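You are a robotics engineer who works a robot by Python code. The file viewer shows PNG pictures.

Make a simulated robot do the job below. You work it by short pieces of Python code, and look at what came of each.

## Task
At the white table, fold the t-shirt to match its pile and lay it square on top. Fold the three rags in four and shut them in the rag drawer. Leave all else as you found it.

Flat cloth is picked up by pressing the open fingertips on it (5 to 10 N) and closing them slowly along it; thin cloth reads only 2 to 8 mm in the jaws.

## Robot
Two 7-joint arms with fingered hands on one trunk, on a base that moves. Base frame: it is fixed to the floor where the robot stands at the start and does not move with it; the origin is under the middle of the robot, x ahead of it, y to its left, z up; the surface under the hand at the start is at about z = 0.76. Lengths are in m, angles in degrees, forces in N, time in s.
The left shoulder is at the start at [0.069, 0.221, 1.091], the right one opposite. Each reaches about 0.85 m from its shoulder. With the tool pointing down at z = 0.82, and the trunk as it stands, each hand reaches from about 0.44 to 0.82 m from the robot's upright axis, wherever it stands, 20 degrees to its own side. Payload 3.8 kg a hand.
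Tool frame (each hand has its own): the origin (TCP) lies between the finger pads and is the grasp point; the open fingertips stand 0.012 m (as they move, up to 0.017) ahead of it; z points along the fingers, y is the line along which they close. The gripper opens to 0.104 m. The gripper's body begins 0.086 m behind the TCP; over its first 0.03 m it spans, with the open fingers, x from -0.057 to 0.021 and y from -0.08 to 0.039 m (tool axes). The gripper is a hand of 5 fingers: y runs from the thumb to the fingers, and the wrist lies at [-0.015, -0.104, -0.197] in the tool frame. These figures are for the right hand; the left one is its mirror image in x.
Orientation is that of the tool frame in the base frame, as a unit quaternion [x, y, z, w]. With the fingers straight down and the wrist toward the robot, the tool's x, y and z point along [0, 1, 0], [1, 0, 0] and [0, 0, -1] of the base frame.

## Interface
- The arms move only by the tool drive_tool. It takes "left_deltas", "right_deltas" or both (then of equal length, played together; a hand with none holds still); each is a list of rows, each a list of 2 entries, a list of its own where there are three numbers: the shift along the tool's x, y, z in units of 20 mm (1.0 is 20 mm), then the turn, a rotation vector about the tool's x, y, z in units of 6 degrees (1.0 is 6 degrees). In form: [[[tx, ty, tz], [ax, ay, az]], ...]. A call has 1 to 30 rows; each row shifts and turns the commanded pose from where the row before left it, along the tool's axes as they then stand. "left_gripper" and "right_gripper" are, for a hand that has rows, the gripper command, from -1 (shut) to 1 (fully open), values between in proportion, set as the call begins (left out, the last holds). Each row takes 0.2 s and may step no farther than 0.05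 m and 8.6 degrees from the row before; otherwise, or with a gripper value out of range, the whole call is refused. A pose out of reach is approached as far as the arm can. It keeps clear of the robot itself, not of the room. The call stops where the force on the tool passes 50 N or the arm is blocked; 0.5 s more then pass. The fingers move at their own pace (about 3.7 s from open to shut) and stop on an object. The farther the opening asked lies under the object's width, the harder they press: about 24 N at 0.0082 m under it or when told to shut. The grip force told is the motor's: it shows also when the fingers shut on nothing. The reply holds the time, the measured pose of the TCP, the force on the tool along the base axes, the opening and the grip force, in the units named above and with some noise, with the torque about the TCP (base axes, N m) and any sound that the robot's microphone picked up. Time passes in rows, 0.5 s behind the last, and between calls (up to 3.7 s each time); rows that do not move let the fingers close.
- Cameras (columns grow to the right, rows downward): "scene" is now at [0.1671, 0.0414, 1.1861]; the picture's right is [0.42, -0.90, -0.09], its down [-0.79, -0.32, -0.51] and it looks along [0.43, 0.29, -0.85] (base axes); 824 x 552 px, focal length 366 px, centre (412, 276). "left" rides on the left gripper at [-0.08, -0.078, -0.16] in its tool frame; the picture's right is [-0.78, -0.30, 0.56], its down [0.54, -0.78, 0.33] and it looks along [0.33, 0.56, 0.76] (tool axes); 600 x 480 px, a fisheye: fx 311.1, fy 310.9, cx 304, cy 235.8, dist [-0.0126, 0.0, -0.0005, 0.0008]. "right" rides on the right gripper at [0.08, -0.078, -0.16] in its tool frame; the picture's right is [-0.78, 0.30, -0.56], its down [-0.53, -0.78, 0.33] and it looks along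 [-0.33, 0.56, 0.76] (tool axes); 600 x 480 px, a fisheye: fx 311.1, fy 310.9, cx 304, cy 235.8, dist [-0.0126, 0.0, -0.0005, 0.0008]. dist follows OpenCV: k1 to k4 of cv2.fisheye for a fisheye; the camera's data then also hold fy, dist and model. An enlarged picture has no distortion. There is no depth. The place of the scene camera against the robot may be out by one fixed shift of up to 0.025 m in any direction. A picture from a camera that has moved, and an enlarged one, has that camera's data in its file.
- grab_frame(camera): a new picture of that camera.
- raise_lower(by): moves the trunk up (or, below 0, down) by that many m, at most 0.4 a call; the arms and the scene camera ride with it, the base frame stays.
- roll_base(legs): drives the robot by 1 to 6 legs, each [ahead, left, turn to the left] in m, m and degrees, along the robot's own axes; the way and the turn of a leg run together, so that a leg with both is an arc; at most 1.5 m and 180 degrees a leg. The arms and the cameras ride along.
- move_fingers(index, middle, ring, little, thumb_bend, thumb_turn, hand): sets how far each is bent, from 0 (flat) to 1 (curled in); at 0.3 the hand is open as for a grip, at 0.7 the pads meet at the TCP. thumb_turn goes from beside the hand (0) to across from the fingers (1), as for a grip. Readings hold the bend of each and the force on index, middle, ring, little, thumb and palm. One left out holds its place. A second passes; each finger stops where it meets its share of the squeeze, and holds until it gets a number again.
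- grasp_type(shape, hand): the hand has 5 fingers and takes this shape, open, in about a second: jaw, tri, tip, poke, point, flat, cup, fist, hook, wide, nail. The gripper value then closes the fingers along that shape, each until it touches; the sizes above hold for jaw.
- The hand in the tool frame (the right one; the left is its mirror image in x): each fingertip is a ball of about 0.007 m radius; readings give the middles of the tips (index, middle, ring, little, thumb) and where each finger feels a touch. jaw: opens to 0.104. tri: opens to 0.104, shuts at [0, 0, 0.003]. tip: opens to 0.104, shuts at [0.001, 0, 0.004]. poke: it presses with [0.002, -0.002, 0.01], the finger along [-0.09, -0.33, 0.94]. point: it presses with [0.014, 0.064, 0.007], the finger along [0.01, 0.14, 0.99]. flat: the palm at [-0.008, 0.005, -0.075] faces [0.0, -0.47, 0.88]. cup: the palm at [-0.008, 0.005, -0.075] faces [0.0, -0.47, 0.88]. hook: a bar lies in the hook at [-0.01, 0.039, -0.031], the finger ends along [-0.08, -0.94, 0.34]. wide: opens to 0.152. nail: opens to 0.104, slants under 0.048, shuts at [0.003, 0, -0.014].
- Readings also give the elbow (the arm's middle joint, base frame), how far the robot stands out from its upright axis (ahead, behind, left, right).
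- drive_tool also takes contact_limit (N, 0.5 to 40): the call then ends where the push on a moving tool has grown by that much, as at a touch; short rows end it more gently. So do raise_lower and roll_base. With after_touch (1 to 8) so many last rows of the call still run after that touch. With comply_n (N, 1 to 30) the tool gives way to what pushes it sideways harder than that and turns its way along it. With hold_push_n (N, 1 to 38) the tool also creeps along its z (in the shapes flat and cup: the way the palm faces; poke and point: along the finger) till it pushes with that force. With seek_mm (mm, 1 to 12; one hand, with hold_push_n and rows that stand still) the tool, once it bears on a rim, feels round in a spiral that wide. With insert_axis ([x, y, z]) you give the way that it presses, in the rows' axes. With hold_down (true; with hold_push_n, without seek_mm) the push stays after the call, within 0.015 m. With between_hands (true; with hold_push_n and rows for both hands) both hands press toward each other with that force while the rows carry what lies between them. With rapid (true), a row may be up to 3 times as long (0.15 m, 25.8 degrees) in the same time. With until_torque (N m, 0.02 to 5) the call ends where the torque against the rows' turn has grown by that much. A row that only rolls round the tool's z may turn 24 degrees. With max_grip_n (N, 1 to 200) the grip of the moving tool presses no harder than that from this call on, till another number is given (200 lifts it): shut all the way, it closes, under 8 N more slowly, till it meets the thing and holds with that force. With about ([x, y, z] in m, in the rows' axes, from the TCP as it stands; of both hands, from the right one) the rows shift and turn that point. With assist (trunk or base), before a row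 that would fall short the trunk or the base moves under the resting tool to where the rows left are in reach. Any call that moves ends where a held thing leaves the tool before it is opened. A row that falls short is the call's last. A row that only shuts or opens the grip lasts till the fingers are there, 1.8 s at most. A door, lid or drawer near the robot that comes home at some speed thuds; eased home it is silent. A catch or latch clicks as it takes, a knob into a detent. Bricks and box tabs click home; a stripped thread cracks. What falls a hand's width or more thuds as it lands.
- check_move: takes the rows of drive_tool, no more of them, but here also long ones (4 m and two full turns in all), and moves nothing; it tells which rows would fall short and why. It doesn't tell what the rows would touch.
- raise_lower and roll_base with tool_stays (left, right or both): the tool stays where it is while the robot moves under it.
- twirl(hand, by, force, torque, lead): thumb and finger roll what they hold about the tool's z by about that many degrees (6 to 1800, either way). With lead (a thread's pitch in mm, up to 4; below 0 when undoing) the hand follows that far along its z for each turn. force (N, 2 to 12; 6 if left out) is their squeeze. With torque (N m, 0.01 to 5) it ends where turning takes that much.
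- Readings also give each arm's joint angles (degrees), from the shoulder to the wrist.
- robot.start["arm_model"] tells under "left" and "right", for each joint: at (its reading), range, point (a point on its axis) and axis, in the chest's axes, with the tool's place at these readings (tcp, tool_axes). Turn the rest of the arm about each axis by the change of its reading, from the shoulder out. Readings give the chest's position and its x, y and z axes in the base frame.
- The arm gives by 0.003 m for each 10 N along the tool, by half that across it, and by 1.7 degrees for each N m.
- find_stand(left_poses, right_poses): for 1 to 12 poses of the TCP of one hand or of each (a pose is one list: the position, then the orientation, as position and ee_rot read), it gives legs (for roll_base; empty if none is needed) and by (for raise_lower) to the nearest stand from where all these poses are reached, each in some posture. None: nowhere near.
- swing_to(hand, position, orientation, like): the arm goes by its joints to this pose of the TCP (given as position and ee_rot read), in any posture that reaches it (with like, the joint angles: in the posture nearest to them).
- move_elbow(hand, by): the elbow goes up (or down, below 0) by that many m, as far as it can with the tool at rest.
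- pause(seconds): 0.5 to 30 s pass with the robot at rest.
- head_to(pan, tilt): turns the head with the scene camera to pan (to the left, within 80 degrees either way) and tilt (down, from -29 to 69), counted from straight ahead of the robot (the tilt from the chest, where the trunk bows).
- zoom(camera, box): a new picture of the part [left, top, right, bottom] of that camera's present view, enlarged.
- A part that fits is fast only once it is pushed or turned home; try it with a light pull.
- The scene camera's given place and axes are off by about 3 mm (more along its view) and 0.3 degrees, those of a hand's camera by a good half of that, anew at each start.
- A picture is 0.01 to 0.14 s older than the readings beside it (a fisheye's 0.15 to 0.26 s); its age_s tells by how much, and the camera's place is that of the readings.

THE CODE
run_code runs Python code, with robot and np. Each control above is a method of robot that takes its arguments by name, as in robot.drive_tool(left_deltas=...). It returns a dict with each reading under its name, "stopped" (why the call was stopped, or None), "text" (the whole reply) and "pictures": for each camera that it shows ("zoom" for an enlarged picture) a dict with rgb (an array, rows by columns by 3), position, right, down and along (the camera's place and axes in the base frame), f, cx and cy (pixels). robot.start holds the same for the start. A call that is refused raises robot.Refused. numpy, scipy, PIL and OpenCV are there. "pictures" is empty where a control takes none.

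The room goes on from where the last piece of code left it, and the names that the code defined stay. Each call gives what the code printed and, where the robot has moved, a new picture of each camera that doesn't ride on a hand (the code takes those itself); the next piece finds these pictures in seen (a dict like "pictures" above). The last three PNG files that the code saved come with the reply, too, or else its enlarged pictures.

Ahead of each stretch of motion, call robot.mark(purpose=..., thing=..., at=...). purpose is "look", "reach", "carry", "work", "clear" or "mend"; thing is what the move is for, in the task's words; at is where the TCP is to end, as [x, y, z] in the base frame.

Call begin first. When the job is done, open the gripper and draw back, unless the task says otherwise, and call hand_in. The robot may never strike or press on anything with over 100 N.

Request:
begin()

```text
The code runs in /workdir/runs/start0.
clock: 0.0
left_position: [0.426, 0.3833, 0.8213]
left_ee_rot: [0.708, 0.706, 0.003, 0.0]
left_force: [0.0, 0.0, 0.0]
left_wrist_torque: [0.0, 0.0, 0.0]
left_finger_gap: 0.1037
left_grasp_force: 0.1
left_shape: jaw
left_bend: [0.3, 0.3, 0.3, 0.3, 0.3, 0.97]
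left_finger forces: [0.1, 0.0, 0.0, 0.0, 0.0, 0.1]
left_fingertips: [[-0.0061, 0.058, 0.003], [0.0113, 0.0598, 0.004], [0.0278, 0.0598, -0.0001], [0.0428, 0.0566, -0.0187], [0.0001, -0.0592, 0.0022]]
left_joint angles: [-10.3, 44.0, 29.4, 130.4, 48.0, -78.4, 10.4]
left_elbow: [0.0171, 0.434, 0.896]
right_position: [0.5944, 0.0192, 0.8526]
right_ee_rot: [0.707, 0.707, -0.004, -0.001]
right_force: [0.0, 0.0, 0.0]
right_wrist_torque: [0.0, 0.0, 0.0]
right_finger_gap: 0.1037
right_grasp_force: 0.1
right_shape: jaw
right_bend: [0.3, 0.3, 0.3, 0.3, 0.3, 0.97]
right_finger forces: [0.0, 0.0, 0.0, 0.1, 0.0, 0.0]
right_fingertips: [[0.0059, 0.0585, 0.0026], [-0.0109, 0.059, 0.0041], [-0.0285, 0.0591, -0.0001], [-0.0419, 0.0566, -0.0195], [-0.0004, -0.0596, 0.0017]]
right_joint angles: [69.8, 12.5, -57.8, 90.2, 24.4, -91.7, 55.7]
right_elbow: [0.3242, -0.2599, 0.9499]
trunk travel left (down, up): [-0.174, 0.282]
robot x, y, heading: [-0.0005, -0.0032, -0.1]
stands out: [0.67, 0.32, 0.51, 0.33]
chest position: [0.0302, -0.0001, 1.0987]
chest axes: [[0.9784, 0.0, -0.2069], [0.0, 1.0, -0.0001], [0.2069, 0.0001, 0.9784]]
head pan, tilt: [25.7, 48.2]
at 0 s; pictures: scene
```

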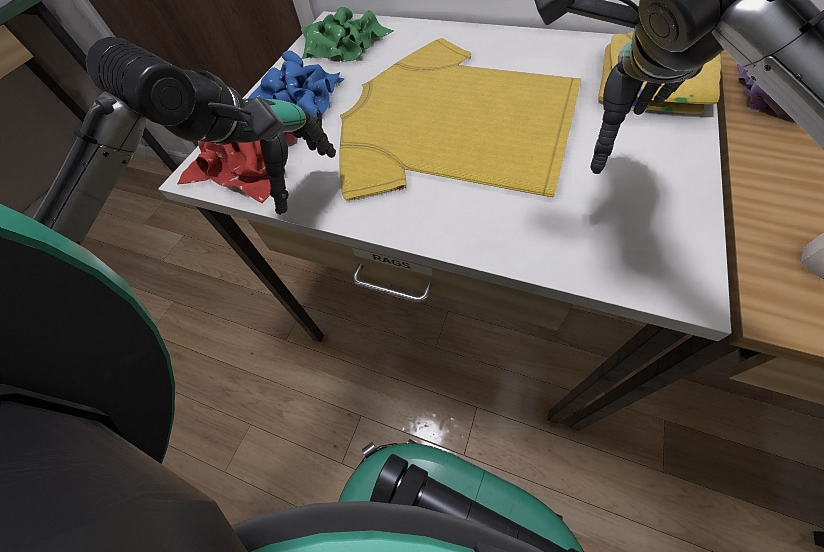

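```python
import json
print(robot.start.keys())
print({k:v for k,v in robot.start['pictures']['scene'].items() if k!='rgb'})
print(robot.start['arm_model'])
from PIL import Image
def save(p,name):
    Image.fromarray(np.asarray(p['rgb']).astype(np.uint8)).save(name)
r=robot.grab_frame(camera='left'); save(r['pictures']['left'],'l.png'); print({k:v for k,v in r['pictures']['left'].items() if k!='rgb'})
r=robot.grab_frame(camera='right'); save(r['pictures']['right'],'r.png'); print({k:v for k,v in r['pictures']['right'].items() if k!='rgb'})
r=robot.zoom(camera='scene',box=[150,0,750,330]); save(r['pictures']['zoom'],'z.png');print({k:v for k,v in r['pictures']['zoom'].items() if k!='rgb'}); print(r['pictures']['zoom']['rgb'].shape)
```

```text
dict_keys(['stopped', 'text', 'clock', 'left_position', 'left_ee_rot', 'left_force', 'left_wrist_torque', 'left_finger_gap', 'left_grasp_force', 'left_shape', 'left_bend', 'left_finger forces', 'left_fingertips', 'left_joint angles', 'left_elbow', 'right_position', 'right_ee_rot', 'right_force', 'right_wrist_torque', 'right_finger_gap', 'right_grasp_force', 'right_shape', 'right_bend', 'right_finger forces', 'right_fingertips', 'right_joint angles', 'right_elbow', 'trunk travel left (down, up)', 'robot x, y, heading', 'stands out', 'chest position', 'chest axes', 'head pan, tilt', 'pictures', 'arm_model'])
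{'position': array([0.1671, 0.0414, 1.1861]), 'right': array([ 0.4246, -0.9009, -0.0897]), 'down': array([-0.7949, -0.3236, -0.5132]), 'along': array([ 0.4334,  0.2893, -0.8535]), 'f': 365.5, 'cx': 412.0, 'cy': 276.0, 'age_s': 0.053}
{'left': {'at': [-10.29, 43.97, 29.38, 130.42, 47.98, -78.36, 10.42], 'range': [[-66.0, 170.0], [-23.0, 147.0], [-147.0, 147.0], [2.0, 144.0], [-164.0, 164.0], [-115.0, 115.0], [-172.0, 172.0]], 'point': [[0.0397, 0.152, 0.0002], [0.0397, 0.221, 0.0002], [0.0284, 0.2818, -0.0618], [0.0294, 0.4342, -0.2012], [0.1262, 0.4376, -0.1512], [0.3006, 0.3971, -0.0182], [0.3422, 0.3973, -0.0542]], 'axis': [[0.0, -1.0, -0.0001], [0.984, 0.0, -0.1783], [0.1283, -0.6944, 0.7081], [0.3749, -0.6271, -0.6828], [-0.7822, 0.1814, -0.5961], [-0.1187, -0.9825, -0.1432], [-0.7569, -0.0038, 0.6535]], 'slides': [False, False, False, False, False, False, False], 'tcp': [0.4443, 0.3831, -0.1891], 'tool_axes': [[0.0005, 1.0, 0.0064], [0.9774, -0.0019, 0.2112], [0.2112, 0.0062, -0.9774]]}, 'right': {'at': [69.84, 12.46, -57.82, 90.16, 24.39, -91.67, 55.67], 'range': [[-66.0, 170.0], [-23.0, 147.0], [-147.0, 147.0], [2.0, 144.0], [-164.0, 164.0], [-115.0, 115.0], [-172.0, 172.0]], 'point': [[0.0397, -0.1522, 0.0002], [0.0397, -0.2212, 0.0002], [0.12, -0.2401, -0.0293], [0.3179, -0.2598, -0.0851], [0.382, -0.1793, -0.049], [0.4606, 0.0052, 0.0487], [0.5018, 0.005, 0.0123]], 'axis': [[0.0, -1.0, -0.0001], [-0.3443, 0.0001, -0.9388], [0.9167, -0.2157, -0.3362], [0.1836, -0.5201, 0.8341], [0.3523, 0.827, 0.4382], [0.5462, -0.5619, 0.6213], [0.7494, -0.0037, -0.6621]], 'slides': [False, False, False, False, False, False, False], 'tcp': [0.6024, 0.0193, -0.1237], 'tool_axes': [[0.001, 1.0, -0.0044], [0.9798, -0.0001, 0.2], [0.2, -0.0045, -0.9798]]}}
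{'position': array([0.3486, 0.302 , 0.9821]), 'right': array([-0.2954, -0.7718, -0.563 ]), 'down': array([-0.7742,  0.5387, -0.3323]), 'along': array([ 0.5598,  0.3377, -0.7566]), 'f': 311.1, 'cx': 304.0, 'cy': 235.8, 'fy': 310.9, 'dist': array([-0.0126,  0.    , -0.0005,  0.0008]), 'model': 'fisheye', 'age_s': 0.164}
{'position': array([0.5181, 0.1009, 1.0133]), 'right': array([ 0.2994, -0.774 ,  0.5579]), 'down': array([-0.7795, -0.5357, -0.3248]), 'along': array([ 0.5503, -0.3377, -0.7636]), 'f': 311.1, 'cx': 304.0, 'cy': 235.8, 'fy': 310.9, 'dist': array([-0.0126,  0.    , -0.0005,  0.0008]), 'model': 'fisheye', 'age_s': 0.223}
{'position': array([0.1671, 0.0414, 1.1861]), 'right': array([ 0.4246, -0.9009, -0.0897]), 'down': array([-0.7949, -0.3236, -0.5132]), 'along': array([ 0.4334,  0.2893, -0.8535]), 'f': 501.9, 'cx': 359.8, 'cy': 379.0, 'age_s': 0.053}
(552, 824, 3)
at 0 s; pictures: l.png, r.png, z.png
```

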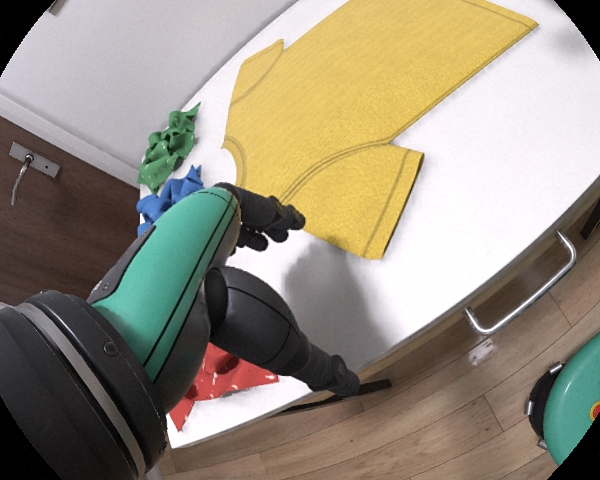

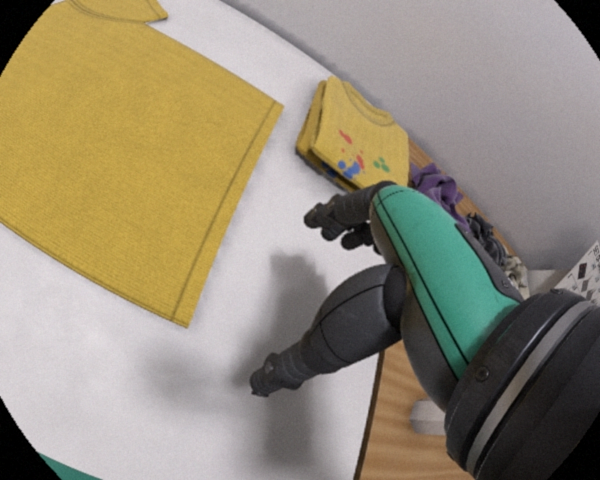

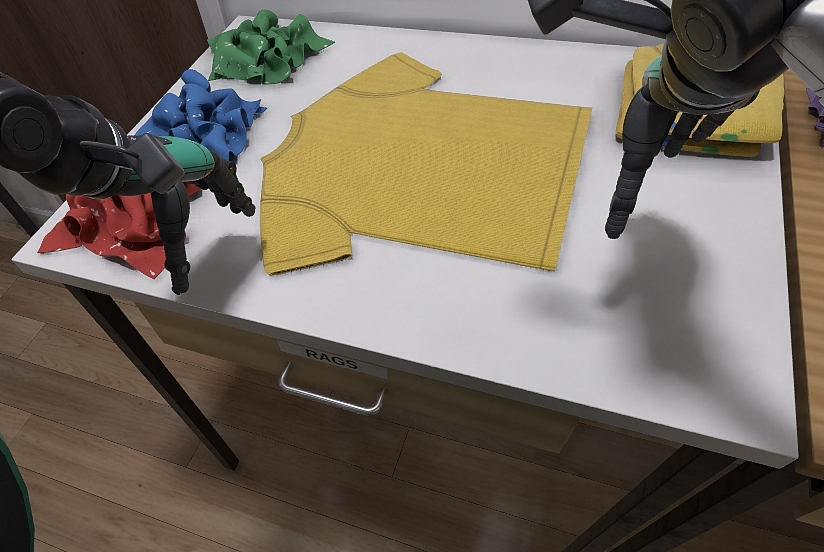

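```python
import cv2
from scipy.spatial.transform import Rotation as Rot
from PIL import ImageDraw
def proj(p,P):
    P=np.asarray(P,float); d=P-np.asarray(p['position'])
    x=d@np.asarray(p['right']); y=d@np.asarray(p['down']); z=d@np.asarray(p['along'])
    if p.get('model')=='fisheye':
        r=np.hypot(x,y); th=np.arctan2(r,z); k=p['dist']
        td=th*(1+k[0]*th**2+k[1]*th**4+k[2]*th**6+k[3]*th**8)
        s=td/np.maximum(r,1e-9)
        return np.stack([p['f']*x*s+p['cx'],p['fy']*y*s+p['cy']],-1)
    zz=np.where(z>1e-3,z,np.nan)
    return np.stack([p['f']*x/zz+p['cx'],p['f']*y/zz+p['cy']],-1)
def ray(p,u,v):
    if p.get('model')=='fisheye':
        a=(u-p['cx'])/p['f']; b=(v-p['cy'])/p['fy']; td=np.hypot(a,b); th=td; k=p['dist']
        for i in range(20):
            th=td/(1+k[0]*th**2+k[1]*th**4+k[2]*th**6+k[3]*th**8)
        s=np.sin(th)/max(td,1e-9); d=np.array([a*s,b*s,np.cos(th)])
    else:
        d=np.array([(u-p['cx'])/p['f'],(v-p['cy'])/p['f'],1.])
    w=d[0]*np.asarray(p['right'])+d[1]*np.asarray(p['down'])+d[2]*np.asarray(p['along'])
    return w/np.linalg.norm(w)
def hit(p,u,v,z=0.76):
    w=ray(p,u,v); o=np.asarray(p['position']); return o+w*(z-o[2])/w[2]
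def tri(obs):
    A=np.zeros((3,3));b=np.zeros(3)
    for p,u,v in obs:
        w=ray(p,u,v); M=np.eye(3)-np.outer(w,w); A+=M; b+=M@np.asarray(p['position'])
    X=np.linalg.solve(A,b)
    res=[np.linalg.norm(np.cross(X-np.asarray(p['position']),ray(p,u,v))) for p,u,v in obs]
    return X,np.round(res,4)
def top(p,name=None,x0=0.3,x1=1.0,y0=-0.25,y1=0.75,z=0.76,res=0.001,grid=0.05,pts=None):
    # picture up = +x, left = +y
    xs=np.arange(x1,x0,-res); ys=np.arange(y1,y0,-res)
    X,Y=np.meshgrid(xs,ys,indexing='ij')
    uv=proj(p,np.stack([X,Y,np.full_like(X,z)],-1)).astype(np.float32)
    uv=np.nan_to_num(uv,nan=-1)
    im=cv2.remap(np.asarray(p['rgb']).astype(np.uint8),uv[...,0],uv[...,1],cv2.INTER_CUBIC)
    I=Image.fromarray(im); D=ImageDraw.Draw(I,'RGBA')
    if grid:
        for gx in np.arange(np.ceil(x0/grid)*grid,x1,grid):
            r=(x1-gx)/res; D.line([(0,r),(I.width,r)],fill=(0,255,255,70)); D.text((2,r+1),'%.2f'%gx,fill=(255,0,255,255))
        for gy in np.arange(np.ceil(y0/grid)*grid,y1,grid):
            c=(y1-gy)/res; D.line([(c,0),(c,I.height)],fill=(0,255,255,70)); D.text((c+2,2),'%.2f'%gy,fill=(255,0,255,255))
    if pts is not None:
        for q in pts:
            c=(y1-q[1])/res; r=(x1-q[0])/res; D.ellipse([c-3,r-3,c+3,r+3],outline=(255,0,0,255))
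    if name: I.save(name)
    return im
S0=robot.grab_frame(camera='scene')['pictures']['scene']
L0=robot.grab_frame(camera='left')['pictures']['left']
R0=robot.grab_frame(camera='right')['pictures']['right']
top(S0,'t1.png',y0=-0.3,y1=0.8);top(L0,'t2.png',y0=-0.3,y1=0.8);top(R0,'t3.png',y0=-0.3,y1=0.8)
```

```text
at 0 s; pictures: t1.png, t2.png, t3.png
```

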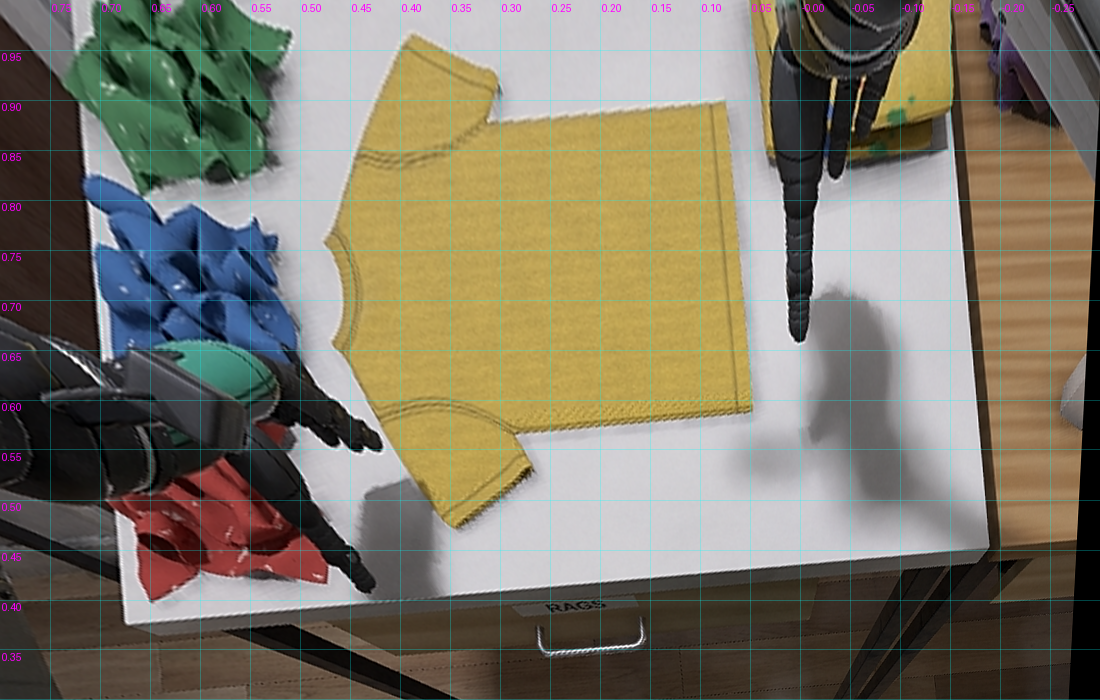

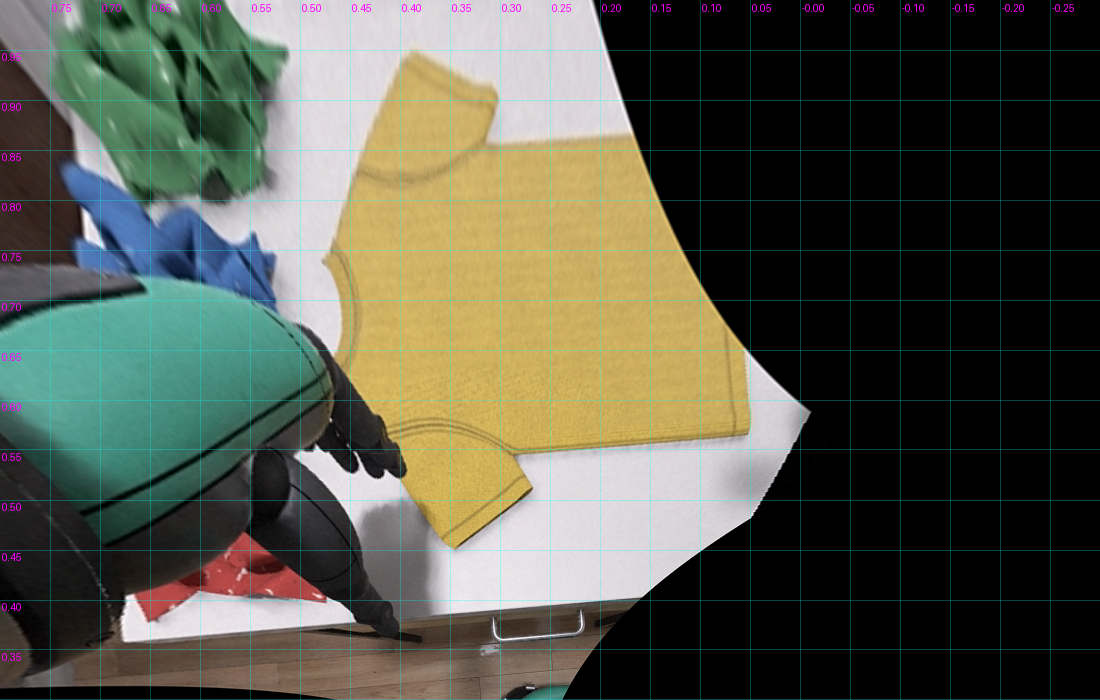

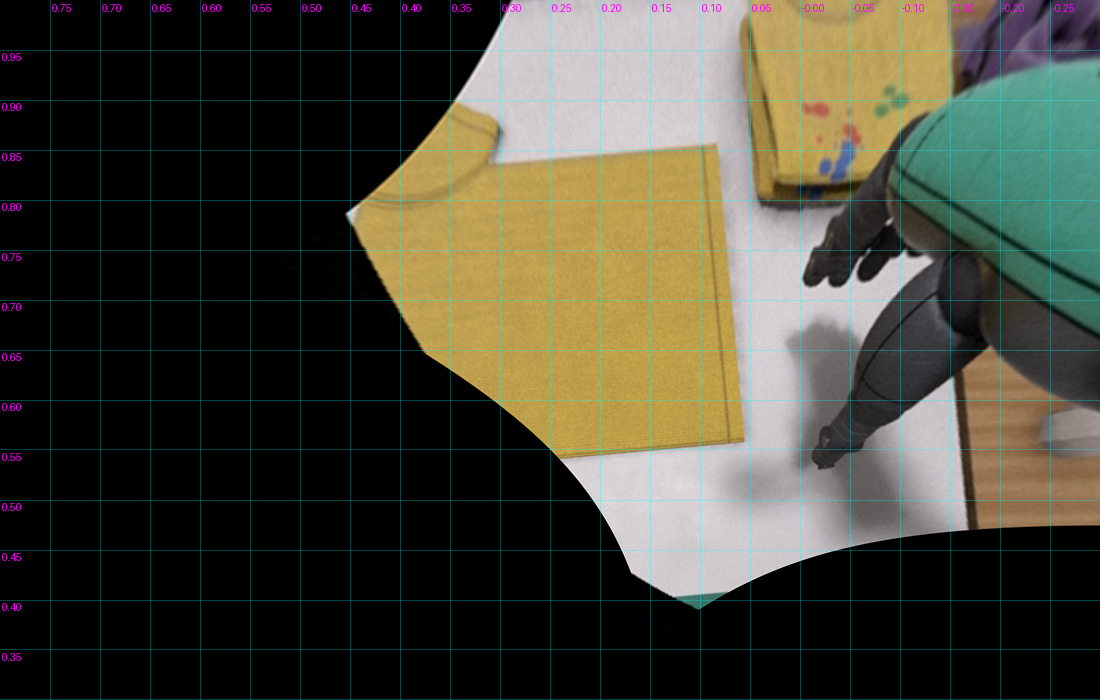

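```python
ZP=robot.zoom(camera='right',box=[270,50,450,220])['pictures']['zoom']; save(ZP,'z1.png')
ZS=robot.zoom(camera='scene',box=[580,10,760,130])['pictures']['zoom']; save(ZS,'z2.png')
ZR=robot.zoom(camera='scene',box=[150,0,450,220])['pictures']['zoom']; save(ZR,'z3.png')
```

```text
at 0 s; pictures: z1.png, z2.png, z3.png
```

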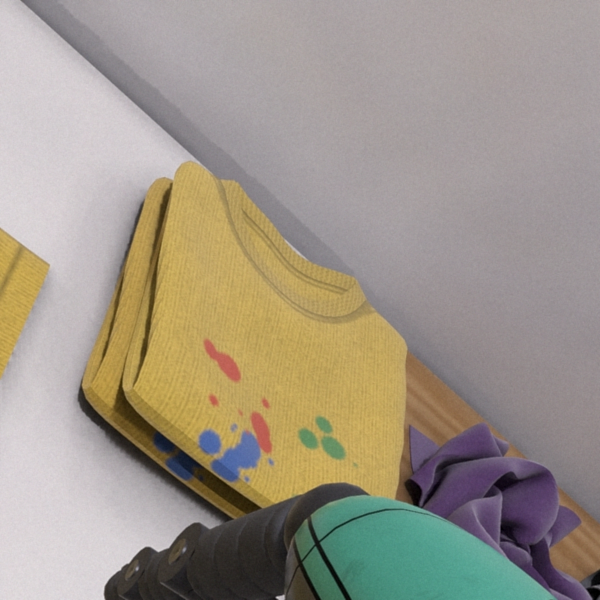

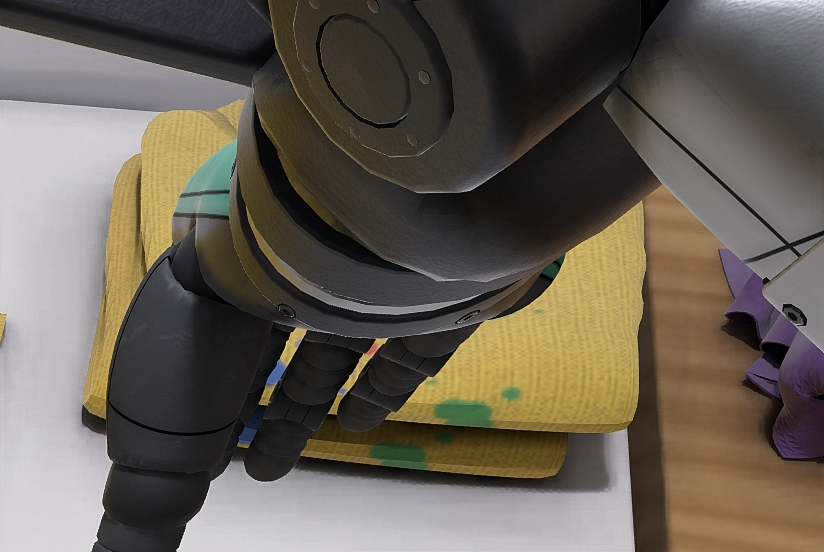

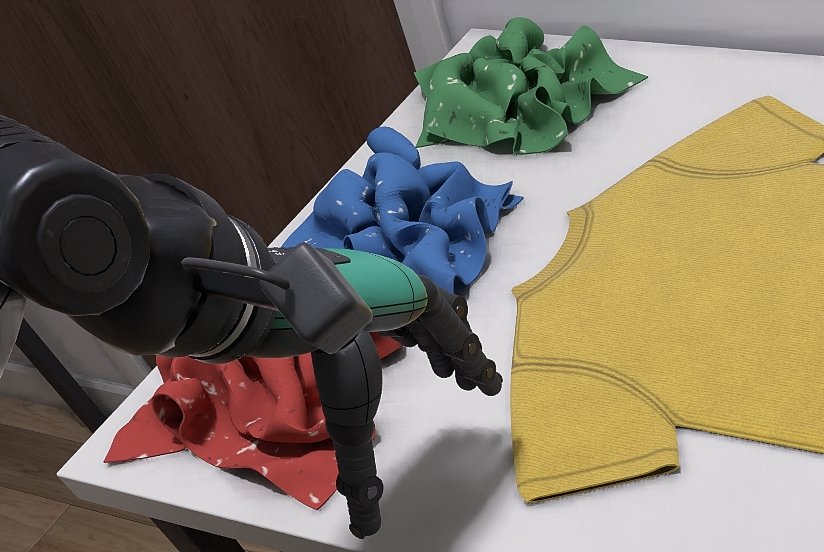

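```python
def crop(p,box,s=4,name=None,step=10):
    l,t,r,b=box
    im=np.asarray(p['rgb']).astype(np.uint8)[t:b,l:r]
    im=cv2.resize(im,None,fx=s,fy=s,interpolation=cv2.INTER_CUBIC)
    I=Image.fromarray(im); D=ImageDraw.Draw(I,'RGBA')
    if step:
        for u in range((l//step+1)*step,r,step):
            c=(u-l+0.5)*s; D.line([(c,0),(c,6)],fill=(255,0,255,255)); 
            if u%(2*step)==0: D.text((c+1,6),str(u),fill=(255,0,255,255))
        for v in range((t//step+1)*step,b,step):
            c=(v-t+0.5)*s; D.line([(0,c),(6,c)],fill=(255,0,255,255)); 
            if v%(2*step)==0: D.text((7,c-4),str(v),fill=(255,0,255,255))
    if name: I.save(name)
    return I
def yellow(p):
    hsv=cv2.cvtColor(np.asarray(p['rgb']).astype(np.uint8),cv2.COLOR_RGB2HSV)
    return ((hsv[...,0]>18)&(hsv[...,0]<32)&(hsv[...,1]>90)&(hsv[...,2]>70)).astype(np.uint8)
for nm,p in (('S',S0),('L',L0),('R',R0)):
    m=yellow(p); cs,_=cv2.findContours(m,cv2.RETR_EXTERNAL,cv2.CHAIN_APPROX_NONE)
    c=max(cs,key=cv2.contourArea); ap=cv2.approxPolyDP(c,2.0,True)[:,0]
    print(nm,ap.tolist())
def T(r,h):
    return np.array(r[h+'_position']),Rot.from_quat(r[h+'_ee_rot'])
r=robot.start
for h in ('left','right'):
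    p,R=T(r,h); tips=p+R.apply(np.array(r[h+'_fingertips'])); print(h,np.round(tips,4).tolist(),np.round(proj(S0,tips),1).tolist())
crop(S0,(250,110,370,230),6,'a.png');crop(S0,(570,70,690,190),6,'b.png')
```

```text
S [[341, 115], [340, 179], [342, 194], [346, 199], [396, 189], [401, 185], [403, 187], [405, 169], [552, 196], [580, 80], [462, 66], [458, 64], [470, 53], [439, 39], [363, 84], [359, 100]]
L [[533, 20], [484, 0], [350, 0], [284, 51], [281, 39], [242, 64], [232, 96], [223, 144], [232, 153], [236, 162], [236, 185], [265, 198], [272, 195], [278, 200], [276, 203], [280, 208], [281, 205], [293, 206], [295, 213], [298, 212], [305, 218], [302, 227], [304, 230], [360, 256], [380, 258], [404, 207], [423, 157], [422, 153], [394, 146], [389, 142], [537, 25]]
R [[50, 4], [24, 36], [0, 75], [0, 221], [35, 246], [96, 283], [148, 310], [187, 326], [231, 215], [282, 105], [225, 69], [146, 25], [146, 21], [164, 18], [167, 15], [156, 0], [65, 0]]
left [[0.484, 0.377, 0.8185], [0.4858, 0.3944, 0.8176], [0.4859, 0.4109, 0.8218], [0.4826, 0.4259, 0.8404], [0.3668, 0.3836, 0.8188]] [[322.1, 161.4], [313.4, 158.4], [303.6, 153.7], [289.9, 142.8], [272.4, 216.7]]
right [[0.6529, 0.0251, 0.8496], [0.6534, 0.0083, 0.8481], [0.6535, -0.0093, 0.8524], [0.6511, -0.0226, 0.8719], [0.5348, 0.0188, 0.8513]] [[598.2, 121.7], [611.0, 124.9], [626.4, 124.8], [643.8, 114.7], [584.1, 181.7]]
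at 0 s; pictures: a.png, b.png
```

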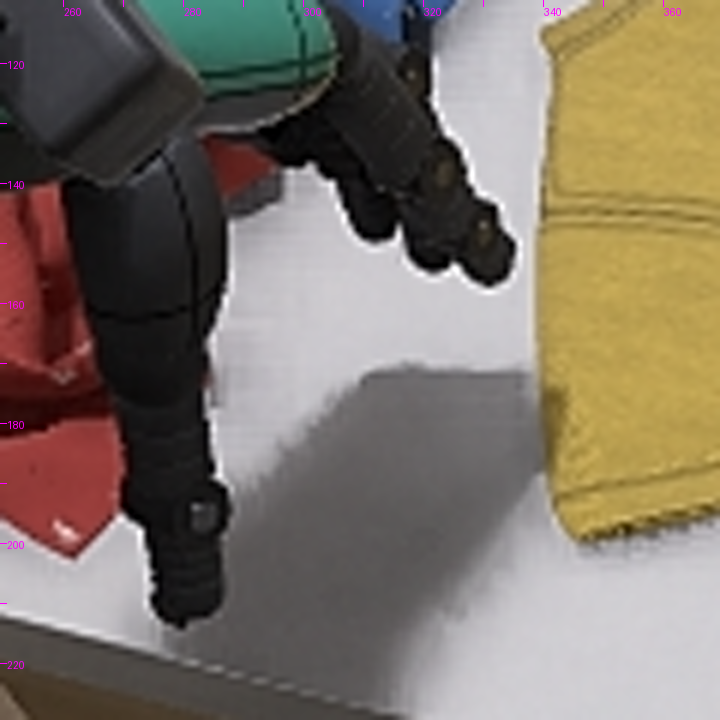

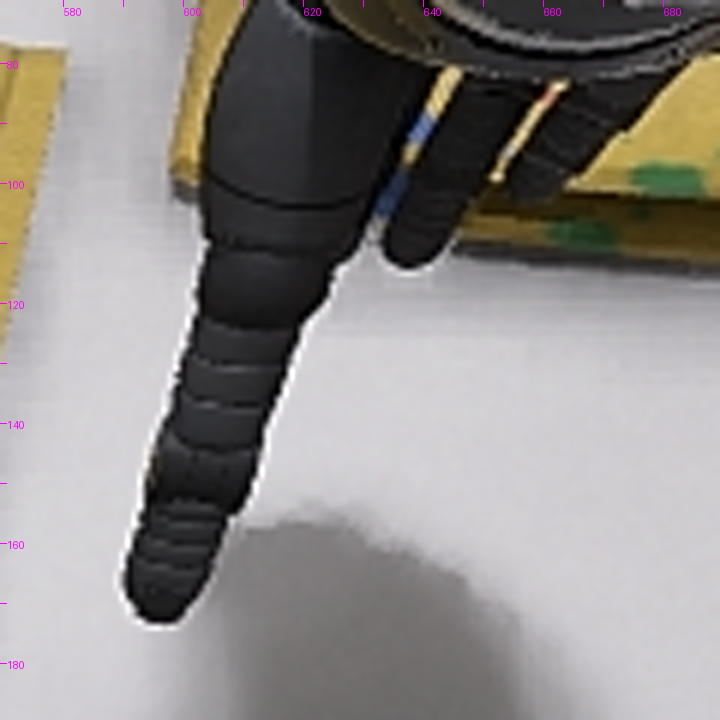

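```python
from scipy.optimize import least_squares
r=robot.start
pl,Rl=T(r,'left'); pr,Rr=T(r,'right')
tl=pl+Rl.apply(np.array(r['left_fingertips'])); tr=pr+Rr.apply(np.array(r['right_fingertips']))
tipobs=[(tl[0],(330.5,152)),(tl[1],(321,150)),(tl[2],(312,145)),(tl[4],(280,208)),(tr[4],(596.5,167.5)),(tr[2],(638,109)),(tr[3],(658.5,99))]
feat=[ # S, L, R
 ((552.5,196),(538,25),(187,327)),
 ((580.5,79),None,(283,105)),
 ((458,64.5),(283,51),(145,23)),
 ((405,169),(389,142),None),
 ((345.5,199.5),(381,259),None),
 ((404,187),(424,153),None),
 ((340.5,114.5),(232,153),None)][:6]+[((363,84),(222,147),None),((441,38.5),(243,63),None)][:1]
def shifted(p,d):
    q=dict(p); q['position']=np.asarray(p['position'])+d; return q
def f(x):
    S=shifted(S0,x[:3]); out=[]
    for P,uv in tipobs:
        w=ray(S,*uv); out+=list(np.cross(P-S['position'],w))
    for s,l,rr in feat:
        a=hit(S,*s,z=x[3])
        if l: out+=list((hit(L0,*l,z=x[3])-a)[:2]*0.5)
        if rr: out+=list((hit(R0,*rr,z=x[3])-a)[:2]*0.5)
    return np.array(out)
s=least_squares(f,[0,0,0,0.76]); print(s.x, np.round(s.fun*1000,1))
print(tri([(L0,538,25),(R0,187,327)]),tri([(L0,283,51),(R0,145,23)]))
```

```text
[-0.01324804  0.009267   -0.01082232  0.76616442] [-1.1  0.6 -0.5 -1.2  1.8  0.6 -1.8  1.2 -0.5 -1.   1.8  1.2  1.1 -1.7
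  1.5  1.4 -3.9  2.9 -0.2 -3.3  0.5 -0.5  1.7 -0.9 -0.2 -2.7  1.4  2.5
  1.6 -3.3 -3.4  1.4  0.9  0.6  1.   3.  -0.4  2.5  2.5]
(array([0.56001333, 0.05818897, 0.76420798]), array([0.0015, 0.0015])) (array([0.8399959 , 0.31354168, 0.76248035]), array([0.0043, 0.0043]))
at 0 s; pictures: none, as the robot has not moved
```

```python
DEL=np.array([-0.0132,0.0093,-0.0108])
S=shifted(S0,DEL)
ZT=0.763
for nm,uv in dict(hemN=(552.5,196),hemF=(580.5,79),pitF=(458,64.5),pitN=(405,169),slN_out=(345.5,199.5),slN_in=(404,187),colN=(340.5,114.5),colF=(363,84),slF_out=(441,38.5),slF_in=(471,54),tabNL=(160,190),tabNR=(731,334),tabFL=(322,12)).items():
    print(nm,np.round(hit(S,*uv,z=0.765),3))
print('handle',tri([(S,355,279),(L0,484,333)]),tri([(S,425,298),(L0,576,258)]))
print('base front',hit(S,400,440,z=0.3),hit(S,400,440,z=0.2))
ZSs=shifted(ZS,DEL)
print('pile top near-left? ',tri([(ZSs,85,405),(ZP,84,392)]))
print('green dot',tri([(ZSs,463,412),(ZP,333,447)]))
print('far left top',tri([(ZSs,157,113),(ZP,183,162)]),'far left bottom',tri([(ZSs,128,157),(ZP,158,180)]))
top(ZP,'t1.png',x0=0.72,x1=1.08,y0=-0.22,y1=0.14,z=0.795,res=0.0005,grid=0.02)
top(ZSs,'t2.png',x0=0.72,x1=1.08,y0=-0.22,y1=0.14,z=0.795,res=0.0005,grid=0.02)
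```

```text
hemN [0.562 0.058 0.765]
hemF [0.856 0.083 0.765]
pitF [0.838 0.313 0.765]
pitN [0.539 0.285 0.765]
slN_out [0.448 0.344 0.765]
slN_in [0.503 0.27  0.765]
colN [0.626 0.461 0.765]
colF [0.724 0.467 0.765]
slF_out [0.919 0.384 0.765]
slF_in [0.88  0.302 0.765]
tabNL [0.354 0.654 0.765]
tabNR [ 0.428 -0.171  0.765]
tabFL [0.958 0.714 0.765]
handle (array([0.36641216, 0.30360253, 0.67664012]), array([0.0008, 0.0008])) (array([0.37662064, 0.18590357, 0.67540176]), array([0.0031, 0.0031]))
base front [0.20474811 0.19135228 0.3       ] [0.21055733 0.20742132 0.2       ]
pile top near-left?  (array([0.78480623, 0.04393515, 0.77873514]), array([0.0017, 0.0017]))
green dot (array([ 0.87752708, -0.09010608,  0.75948032]), array([0.0128, 0.0128]))
far left top (array([0.94902643, 0.05513442, 0.79549139]), array([0.0041, 0.0041])) far left bottom (array([0.93698733, 0.06002397, 0.78515696]), array([0.0033, 0.0033]))
at 0 s; pictures: t1.png, t2.png
```

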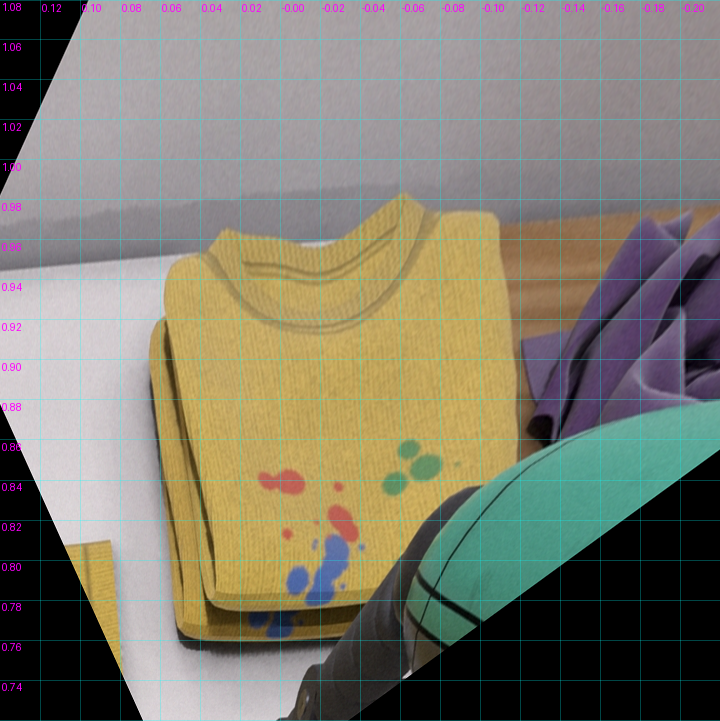

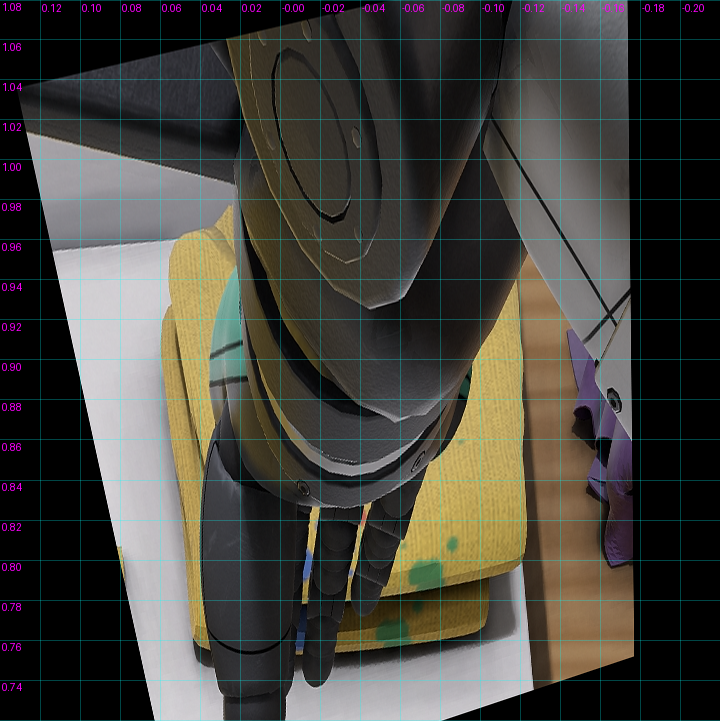

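```python
TH=np.radians(5.0); EA=np.array([np.cos(TH),np.sin(TH),0]); EB=np.array([-np.sin(TH),np.cos(TH),0]); EZ=np.array([0,0,1.])
def ab(P): P=np.asarray(P,float); return np.array([P@EA,P@EB,P[2]])
def W(a,b,z): return a*EA+b*EB+z*EZ
for nm,uv in dict(legL=(321,340),legR1=(552,421),legR2=(574,428)).items(): print(nm,np.round(ab(hit(S,*uv,z=0)),3))
for uv in [(368,450),(413,441),(340,500),(580,548)]:
    print(uv,[np.round(hit(S,*uv,z=z),3) for z in (0.1,0.25,0.4)])
print('lidar', tri([(S,368,450),(L0,530,408)]), tri([(S,413,441),(L0,553,368)]))
AM=robot.start['arm_model']
def fk(h,q):
    m=AM[h]; R=np.eye(3); t=np.zeros(3); pts=[]
    for i in range(7):
        ax=np.array(m['axis'][i]); ax/=np.linalg.norm(ax); p=np.array(m['point'][i])
        pts.append(R@p+t)
        Ri=Rot.from_rotvec(ax*np.radians(q[i]-m['at'][i])).as_matrix()
        t=t+R@(p-Ri@p); R=R@Ri
    return R@np.array(m['tcp'])+t, R@np.array(m['tool_axes']).T, pts
CH=(np.array(robot.start['chest position']),np.array(robot.start['chest axes']).T)
for h in ('left','right'):
    p,R,pts=fk(h,AM[h]['at']); print(CH[0]+CH[1]@p, CH[0]+CH[1]@pts[3]); print(np.round([CH[0]+CH[1]@x for x in pts],3))
ZB=robot.zoom(camera='scene',box=[200,200,824,552])['pictures']['zoom']; save(ZB,'z1.png')
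```

```text
legL [0.448 0.597 0.   ]
legR1 [ 0.442 -0.187  0.   ]
legR2 [ 0.443 -0.249  0.   ]
(368, 450) [array([0.158, 0.292, 0.1  ]), array([0.157, 0.258, 0.25 ]), array([0.157, 0.225, 0.4  ])]
(413, 441) [array([0.229, 0.19 , 0.1  ]), array([0.218, 0.171, 0.25 ]), array([0.208, 0.151, 0.4  ])]
(340, 500) [array([0.025, 0.302, 0.1  ]), array([0.043, 0.267, 0.25 ]), array([0.061, 0.232, 0.4  ])]
(580, 548) [array([ 0.185, -0.257,  0.1  ]), array([ 0.181, -0.214,  0.25 ]), array([ 0.176, -0.171,  0.4  ])]
lidar (array([0.15749113, 0.28034341, 0.15120307]), array([0.0001, 0.0001])) (array([0.22179507, 0.18571891, 0.15552409]), array([0.0043, 0.0043]))
[0.42577833 0.38298109 0.82172058] [0.01733668 0.43407988 0.89571964]
[[0.069 0.152 1.091]
 [0.069 0.221 1.091]
 [0.045 0.282 1.032]
 [0.017 0.434 0.896]
 [0.122 0.437 0.925]
 [0.321 0.397 1.019]
 [0.354 0.397 0.975]]
[0.59399463 0.01918763 0.85303343] [ 0.32362617 -0.25990851  0.94969063]
[[ 0.069 -0.152  1.091]
 [ 0.069 -0.221  1.091]
 [ 0.142 -0.24   1.045]
 [ 0.324 -0.26   0.95 ]
 [ 0.394 -0.179  0.972]
 [ 0.491  0.005  1.051]
 [ 0.524  0.005  1.007]]
at 0 s; pictures: z1.png
```

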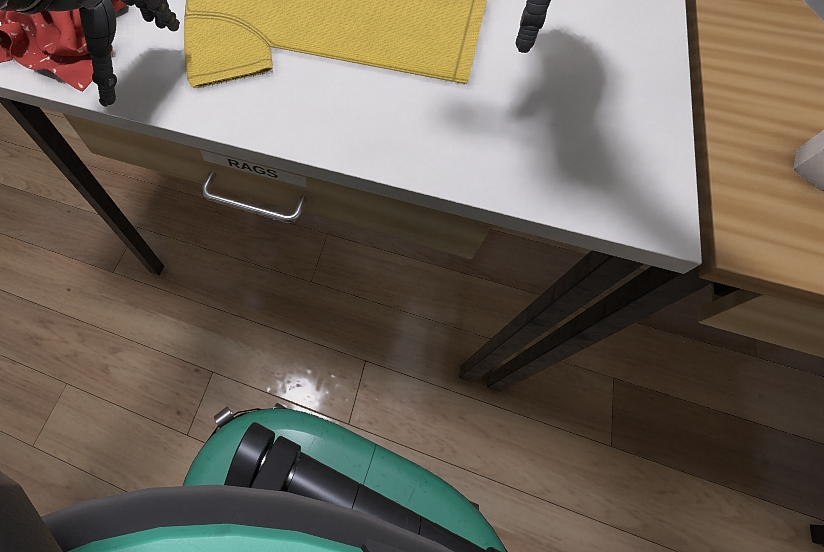

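```python
from scipy.spatial.transform import Slerp
ST=dict(robot.start)
def upd(r):
    for k,v in r.items():
        if k not in('pictures',): ST[k]=v
    return r
RD=Rot.from_matrix(np.array([[0,1,0],[1,0,0],[0,0,-1.]]).T)
def ori(yaw=0,pitch=0,roll=0):
    # yaw from the table normal (left +); pitch + : fingers point outward along tool y; roll about tool y
    return Rot.from_euler('z',yaw+5.0,degrees=True)*RD*Rot.from_euler('x',-pitch,degrees=True)*Rot.from_euler('y',roll,degrees=True)
def G(gap): return float(np.clip(2*gap/0.104-1,-1,1))
def torows(start,poses):
    p,R=start; rows=[]
    for q,Q in poses:
        t=R.inv().apply(np.asarray(q)-p)/0.02; w=np.degrees((R.inv()*Q).as_rotvec())/6
        rows.append([[float(x) for x in t],[float(x) for x in w]]); p,R=np.asarray(q),Q
    return rows
from scipy.interpolate import PchipInterpolator
def path(wps,n,ease=True):
    # smooth path through the waypoints, n rows
    P=np.array([w[0] for w in wps],float); Rs=Rot.concatenate([w[1] for w in wps])
    d=np.array([max(np.linalg.norm(P[i+1]-P[i]),(Rs[i].inv()*Rs[i+1]).magnitude()*0.25,1e-4) for i in range(len(P)-1)])
    s=np.r_[0,np.cumsum(d)]/d.sum(); t=np.arange(1,n+1)/n
    if ease: t=0.5*t+0.5*(3*t*t-2*t**3)
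    t=np.clip(t,0,s[-1]); pp=PchipInterpolator(s,P,axis=0)(t); rr=Slerp(s,Rs)(t)
    return [(pp[i],rr[i]) for i in range(n)]
def okrows(rows,v,w):
    return all(np.linalg.norm(r[0])*0.02<=v and np.linalg.norm(r[1])*6<=w for r in rows)
def plan(L=None,R=None,v=0.035,w=7.5,nmin=2,ease=True):
    for n in range(nmin,200):
        out={}
        for h,wp in (('left',L),('right',R)):
            if wp is not None:
                st=T(ST,h); out[h+'_deltas']=torows(st,path([st]+list(wp),n,ease))
        if all(okrows(x,v,w) for x in out.values()): return out
def show(r=None,full=False):
    if r is not None and r.get('stopped'): print('STOPPED',r['stopped'])
    for h in ('left','right'):
        p,R=T(ST,h); e=(ori().inv()*R).as_rotvec()
        print(h,'ab',np.round(ab(p),4),'rot',np.round(np.degrees(e),1),'F',ST[h+'_force'],'gap',ST[h+'_finger_gap'],'gf',ST[h+'_grasp_force'],'ff',ST[h+'_finger forces'],'q',ST[h+'_joint angles'])
        if full: print('   tips',ST[h+'_fingertips'],'bend',ST[h+'_bend'])
    print('t',ST['clock'],'base',ST['robot x, y, heading'],'chest',ST['chest position'])
def drive(rows,**kw):
    n=len(next(iter(rows.values()))); r=None
    for i in range(0,n,30):
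        r=upd(robot.drive_tool(**{k:v[i:i+30] for k,v in rows.items()},**kw))
        if r['stopped']: print('STOPPED',r['stopped']); break
    return r
def chk(L=None,R=None):
    kw={}
    if L: kw['left_deltas']=torows(T(ST,'left'),L)
    if R: kw['right_deltas']=torows(T(ST,'right'),R)
    r=robot.check_move(**kw); print(r['text'][:1500]); return r
print(ori().as_matrix().round(3), ori(0,20).as_matrix().round(3))
r=chk(L=[(W(0.513,0.293,0.80),ori()),(W(0.513,0.293,0.775),ori()),(W(0.63,0.293,0.88),ori()),(W(0.77,0.293,0.785),ori(0,-20))],
      R=[(W(0.595,0.03,0.80),ori()),(W(0.595,0.03,0.775),ori()),(W(0.63,0.03,0.82),ori()),(W(0.69,0.03,0.785),ori(0,-20))])
print(r.keys())
print(ab(hit(S,30,58,0.76)),ab(hit(S,30,58,0.7)))
```

```text
[[-0.087  0.996  0.   ]
 [ 0.996  0.087  0.   ]
 [ 0.     0.    -1.   ]] [[-0.087  0.936  0.341]
 [ 0.996  0.082  0.03 ]
 [ 0.     0.342 -0.94 ]]
left hand would fall short: row 4 (row 4: the arm is stretched; short by 0.031 m and 4.0 degrees; the last pose is in reach with the trunk moved by -0.1 m; with assist the robot looks for a place from which the rows are in reach)
right hand would fall short: row 4 (row 4: the arm is stretched; short by 0.022 m and 6.0 degrees; the last pose is in reach with the trunk moved by -0.1 m; with assist the robot looks for a place from which the rows are in reach)
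left fingertips at the last pose, as now bent (base frame): [[0.795, 0.358, 0.763], [0.794, 0.375, 0.761], [0.795, 0.392, 0.765], [0.797, 0.407, 0.784], [0.686, 0.354, 0.804]]
right fingertips at the last pose, as now bent (base frame): [[0.737, 0.101, 0.763], [0.739, 0.084, 0.761], [0.742, 0.067, 0.765], [0.748, 0.053, 0.784], [0.628, 0.085, 0.804]]
dict_keys(['stopped', 'text', 'left hand would fall short', 'right hand would fall short', 'left fingertips at the last pose, as now bent (base frame)', 'right fingertips at the last pose, as now bent (base frame)', 'pictures'])
[0.69426028 1.29862493 0.76      ] [0.77177443 1.48088322 0.7       ]
at 0 s; pictures: scene
```

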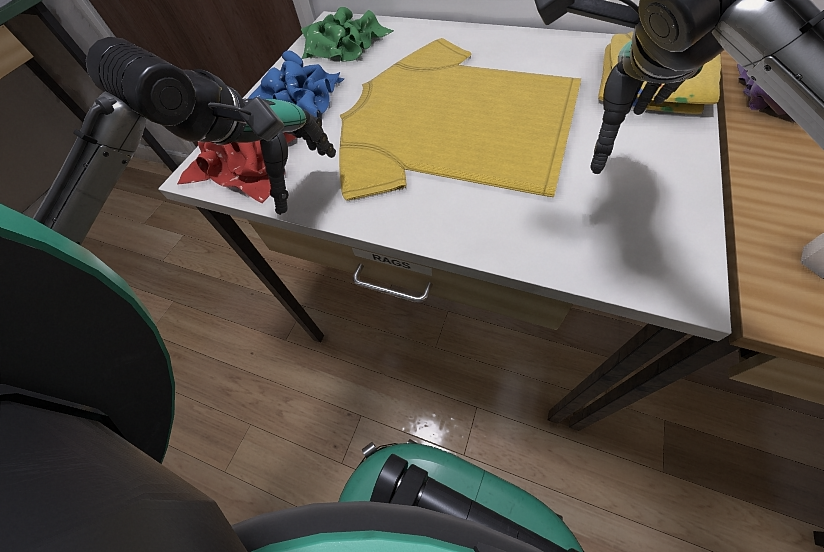

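```python
CH0=(np.array(robot.start['chest position'])-np.array([-0.0005,-0.0032*0,0]),np.array(robot.start['chest axes']).T)
def chest_at(a,b,head=0,dz=0):
    Rz=Rot.from_euler('z',5+head,degrees=True).as_matrix()
    return (W(a,b,dz)+Rz@CH0[0],Rz@CH0[1])
def chest_now(): return (np.array(ST['chest position']),np.array(ST['chest axes']).T)
def ik(h,p,R,ch,q0=None,wq=0.0005):
    m=AM[h]; rg=np.array(m['range']); q0=np.array(m['at'] if q0 is None else q0,float)
    pc=ch[1].T@(p-ch[0]); Rc=ch[1].T@R.as_matrix()
    def f(q):
        a,B,_=fk(h,q); return np.r_[(a-pc),Rot.from_matrix(Rc.T@B).as_rotvec()*0.2,wq*np.radians(q-q0)]
    s=least_squares(f,np.clip(q0,rg[:,0]+3,rg[:,1]-3),bounds=(rg[:,0]+2,rg[:,1]-2))
    a,B,pts=fk(h,s.x)
    return s.x,np.linalg.norm(s.fun[:6]),ch[0]+ch[1]@pts[3]
def trypath(h,wps,ch,q0=None):
    out=[]
    for p,R in wps:
        q0,e,el=ik(h,p,R,ch,q0); out.append((round(e*1000),np.round(q0).astype(int).tolist()))
    return out
for a,b in [(0.08,0.15),(0.12,0.13),(0.16,0.12)]:
    ch=chest_at(a,b); print(a,b)
    for h,wp in (('left',[(W(0.513,0.293,0.775),ori()),(W(0.77,0.293,0.785),ori(0,-20)),(W(0.915,0.293,0.775),ori()),(W(0.66,0.293,0.785),ori(0,20))]),
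                 ('right',[(W(0.595,0.03,0.775),ori()),(W(0.69,0.03,0.785),ori(0,-20)),(W(0.83,0.03,0.775),ori()),(W(0.73,0.03,0.785),ori(0,20))])):
        print(h,trypath(h,wp,ch))
def PQ(p,R): return [float(x) for x in p]+[float(x) for x in R.as_quat()]
r=robot.find_stand(left_poses=[PQ(W(0.513,0.293,0.775),ori()),PQ(W(0.915,0.293,0.775),ori())],right_poses=[PQ(W(0.595,0.03,0.775),ori()),PQ(W(0.83,0.03,0.775),ori())]); print(r['text'])
```

```text
0.08 0.15
left [(0, [10, 21, -21, 135, 3, -92, 29]), (0, [72, 1, -17, 43, 12, -85, 11]), (40, [84, -4, -9, 11, 1, -40, 10]), (189, [89, -12, -26, 4, 4, -67, 21])]
right [(0, [51, 43, -55, 118, 25, -82, 59]), (0, [68, 23, -51, 77, 43, -89, 37]), (0, [76, 12, -55, 46, 34, -59, 30]), (0, [51, 33, -51, 98, 5, -62, 56])]
0.12 0.13
left [(6, [3, 28, -18, 142, 6, -91, 33]), (0, [61, 7, -19, 64, 16, -93, 14]), (8, [85, -2, -18, 11, 12, -46, 8]), (218, [90, -9, -27, 4, 11, -72, 15])]
right [(0, [49, 43, -58, 125, 22, -87, 64]), (0, [64, 26, -52, 88, 43, -93, 44]), (0, [71, 17, -56, 63, 31, -66, 39]), (0, [50, 35, -56, 106, 2, -67, 61])]
0.16 0.12
left [(36, [3, 31, -18, 142, 9, -94, 35]), (0, [54, 13, -20, 79, 20, -98, 17]), (0, [68, 6, -23, 46, 15, -62, 13]), (0, [2, 17, -13, 132, -5, -64, 23])]
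right [(0, [47, 44, -61, 132, 19, -91, 69]), (0, [61, 29, -53, 98, 42, -96, 49]), (0, [67, 22, -56, 77, 28, -71, 45]), (0, [48, 38, -59, 114, 0, -72, 66])]
legs: [[0.15, 0.3, 0.0]]
by: 0.0
at 0 s; pictures: scene
```

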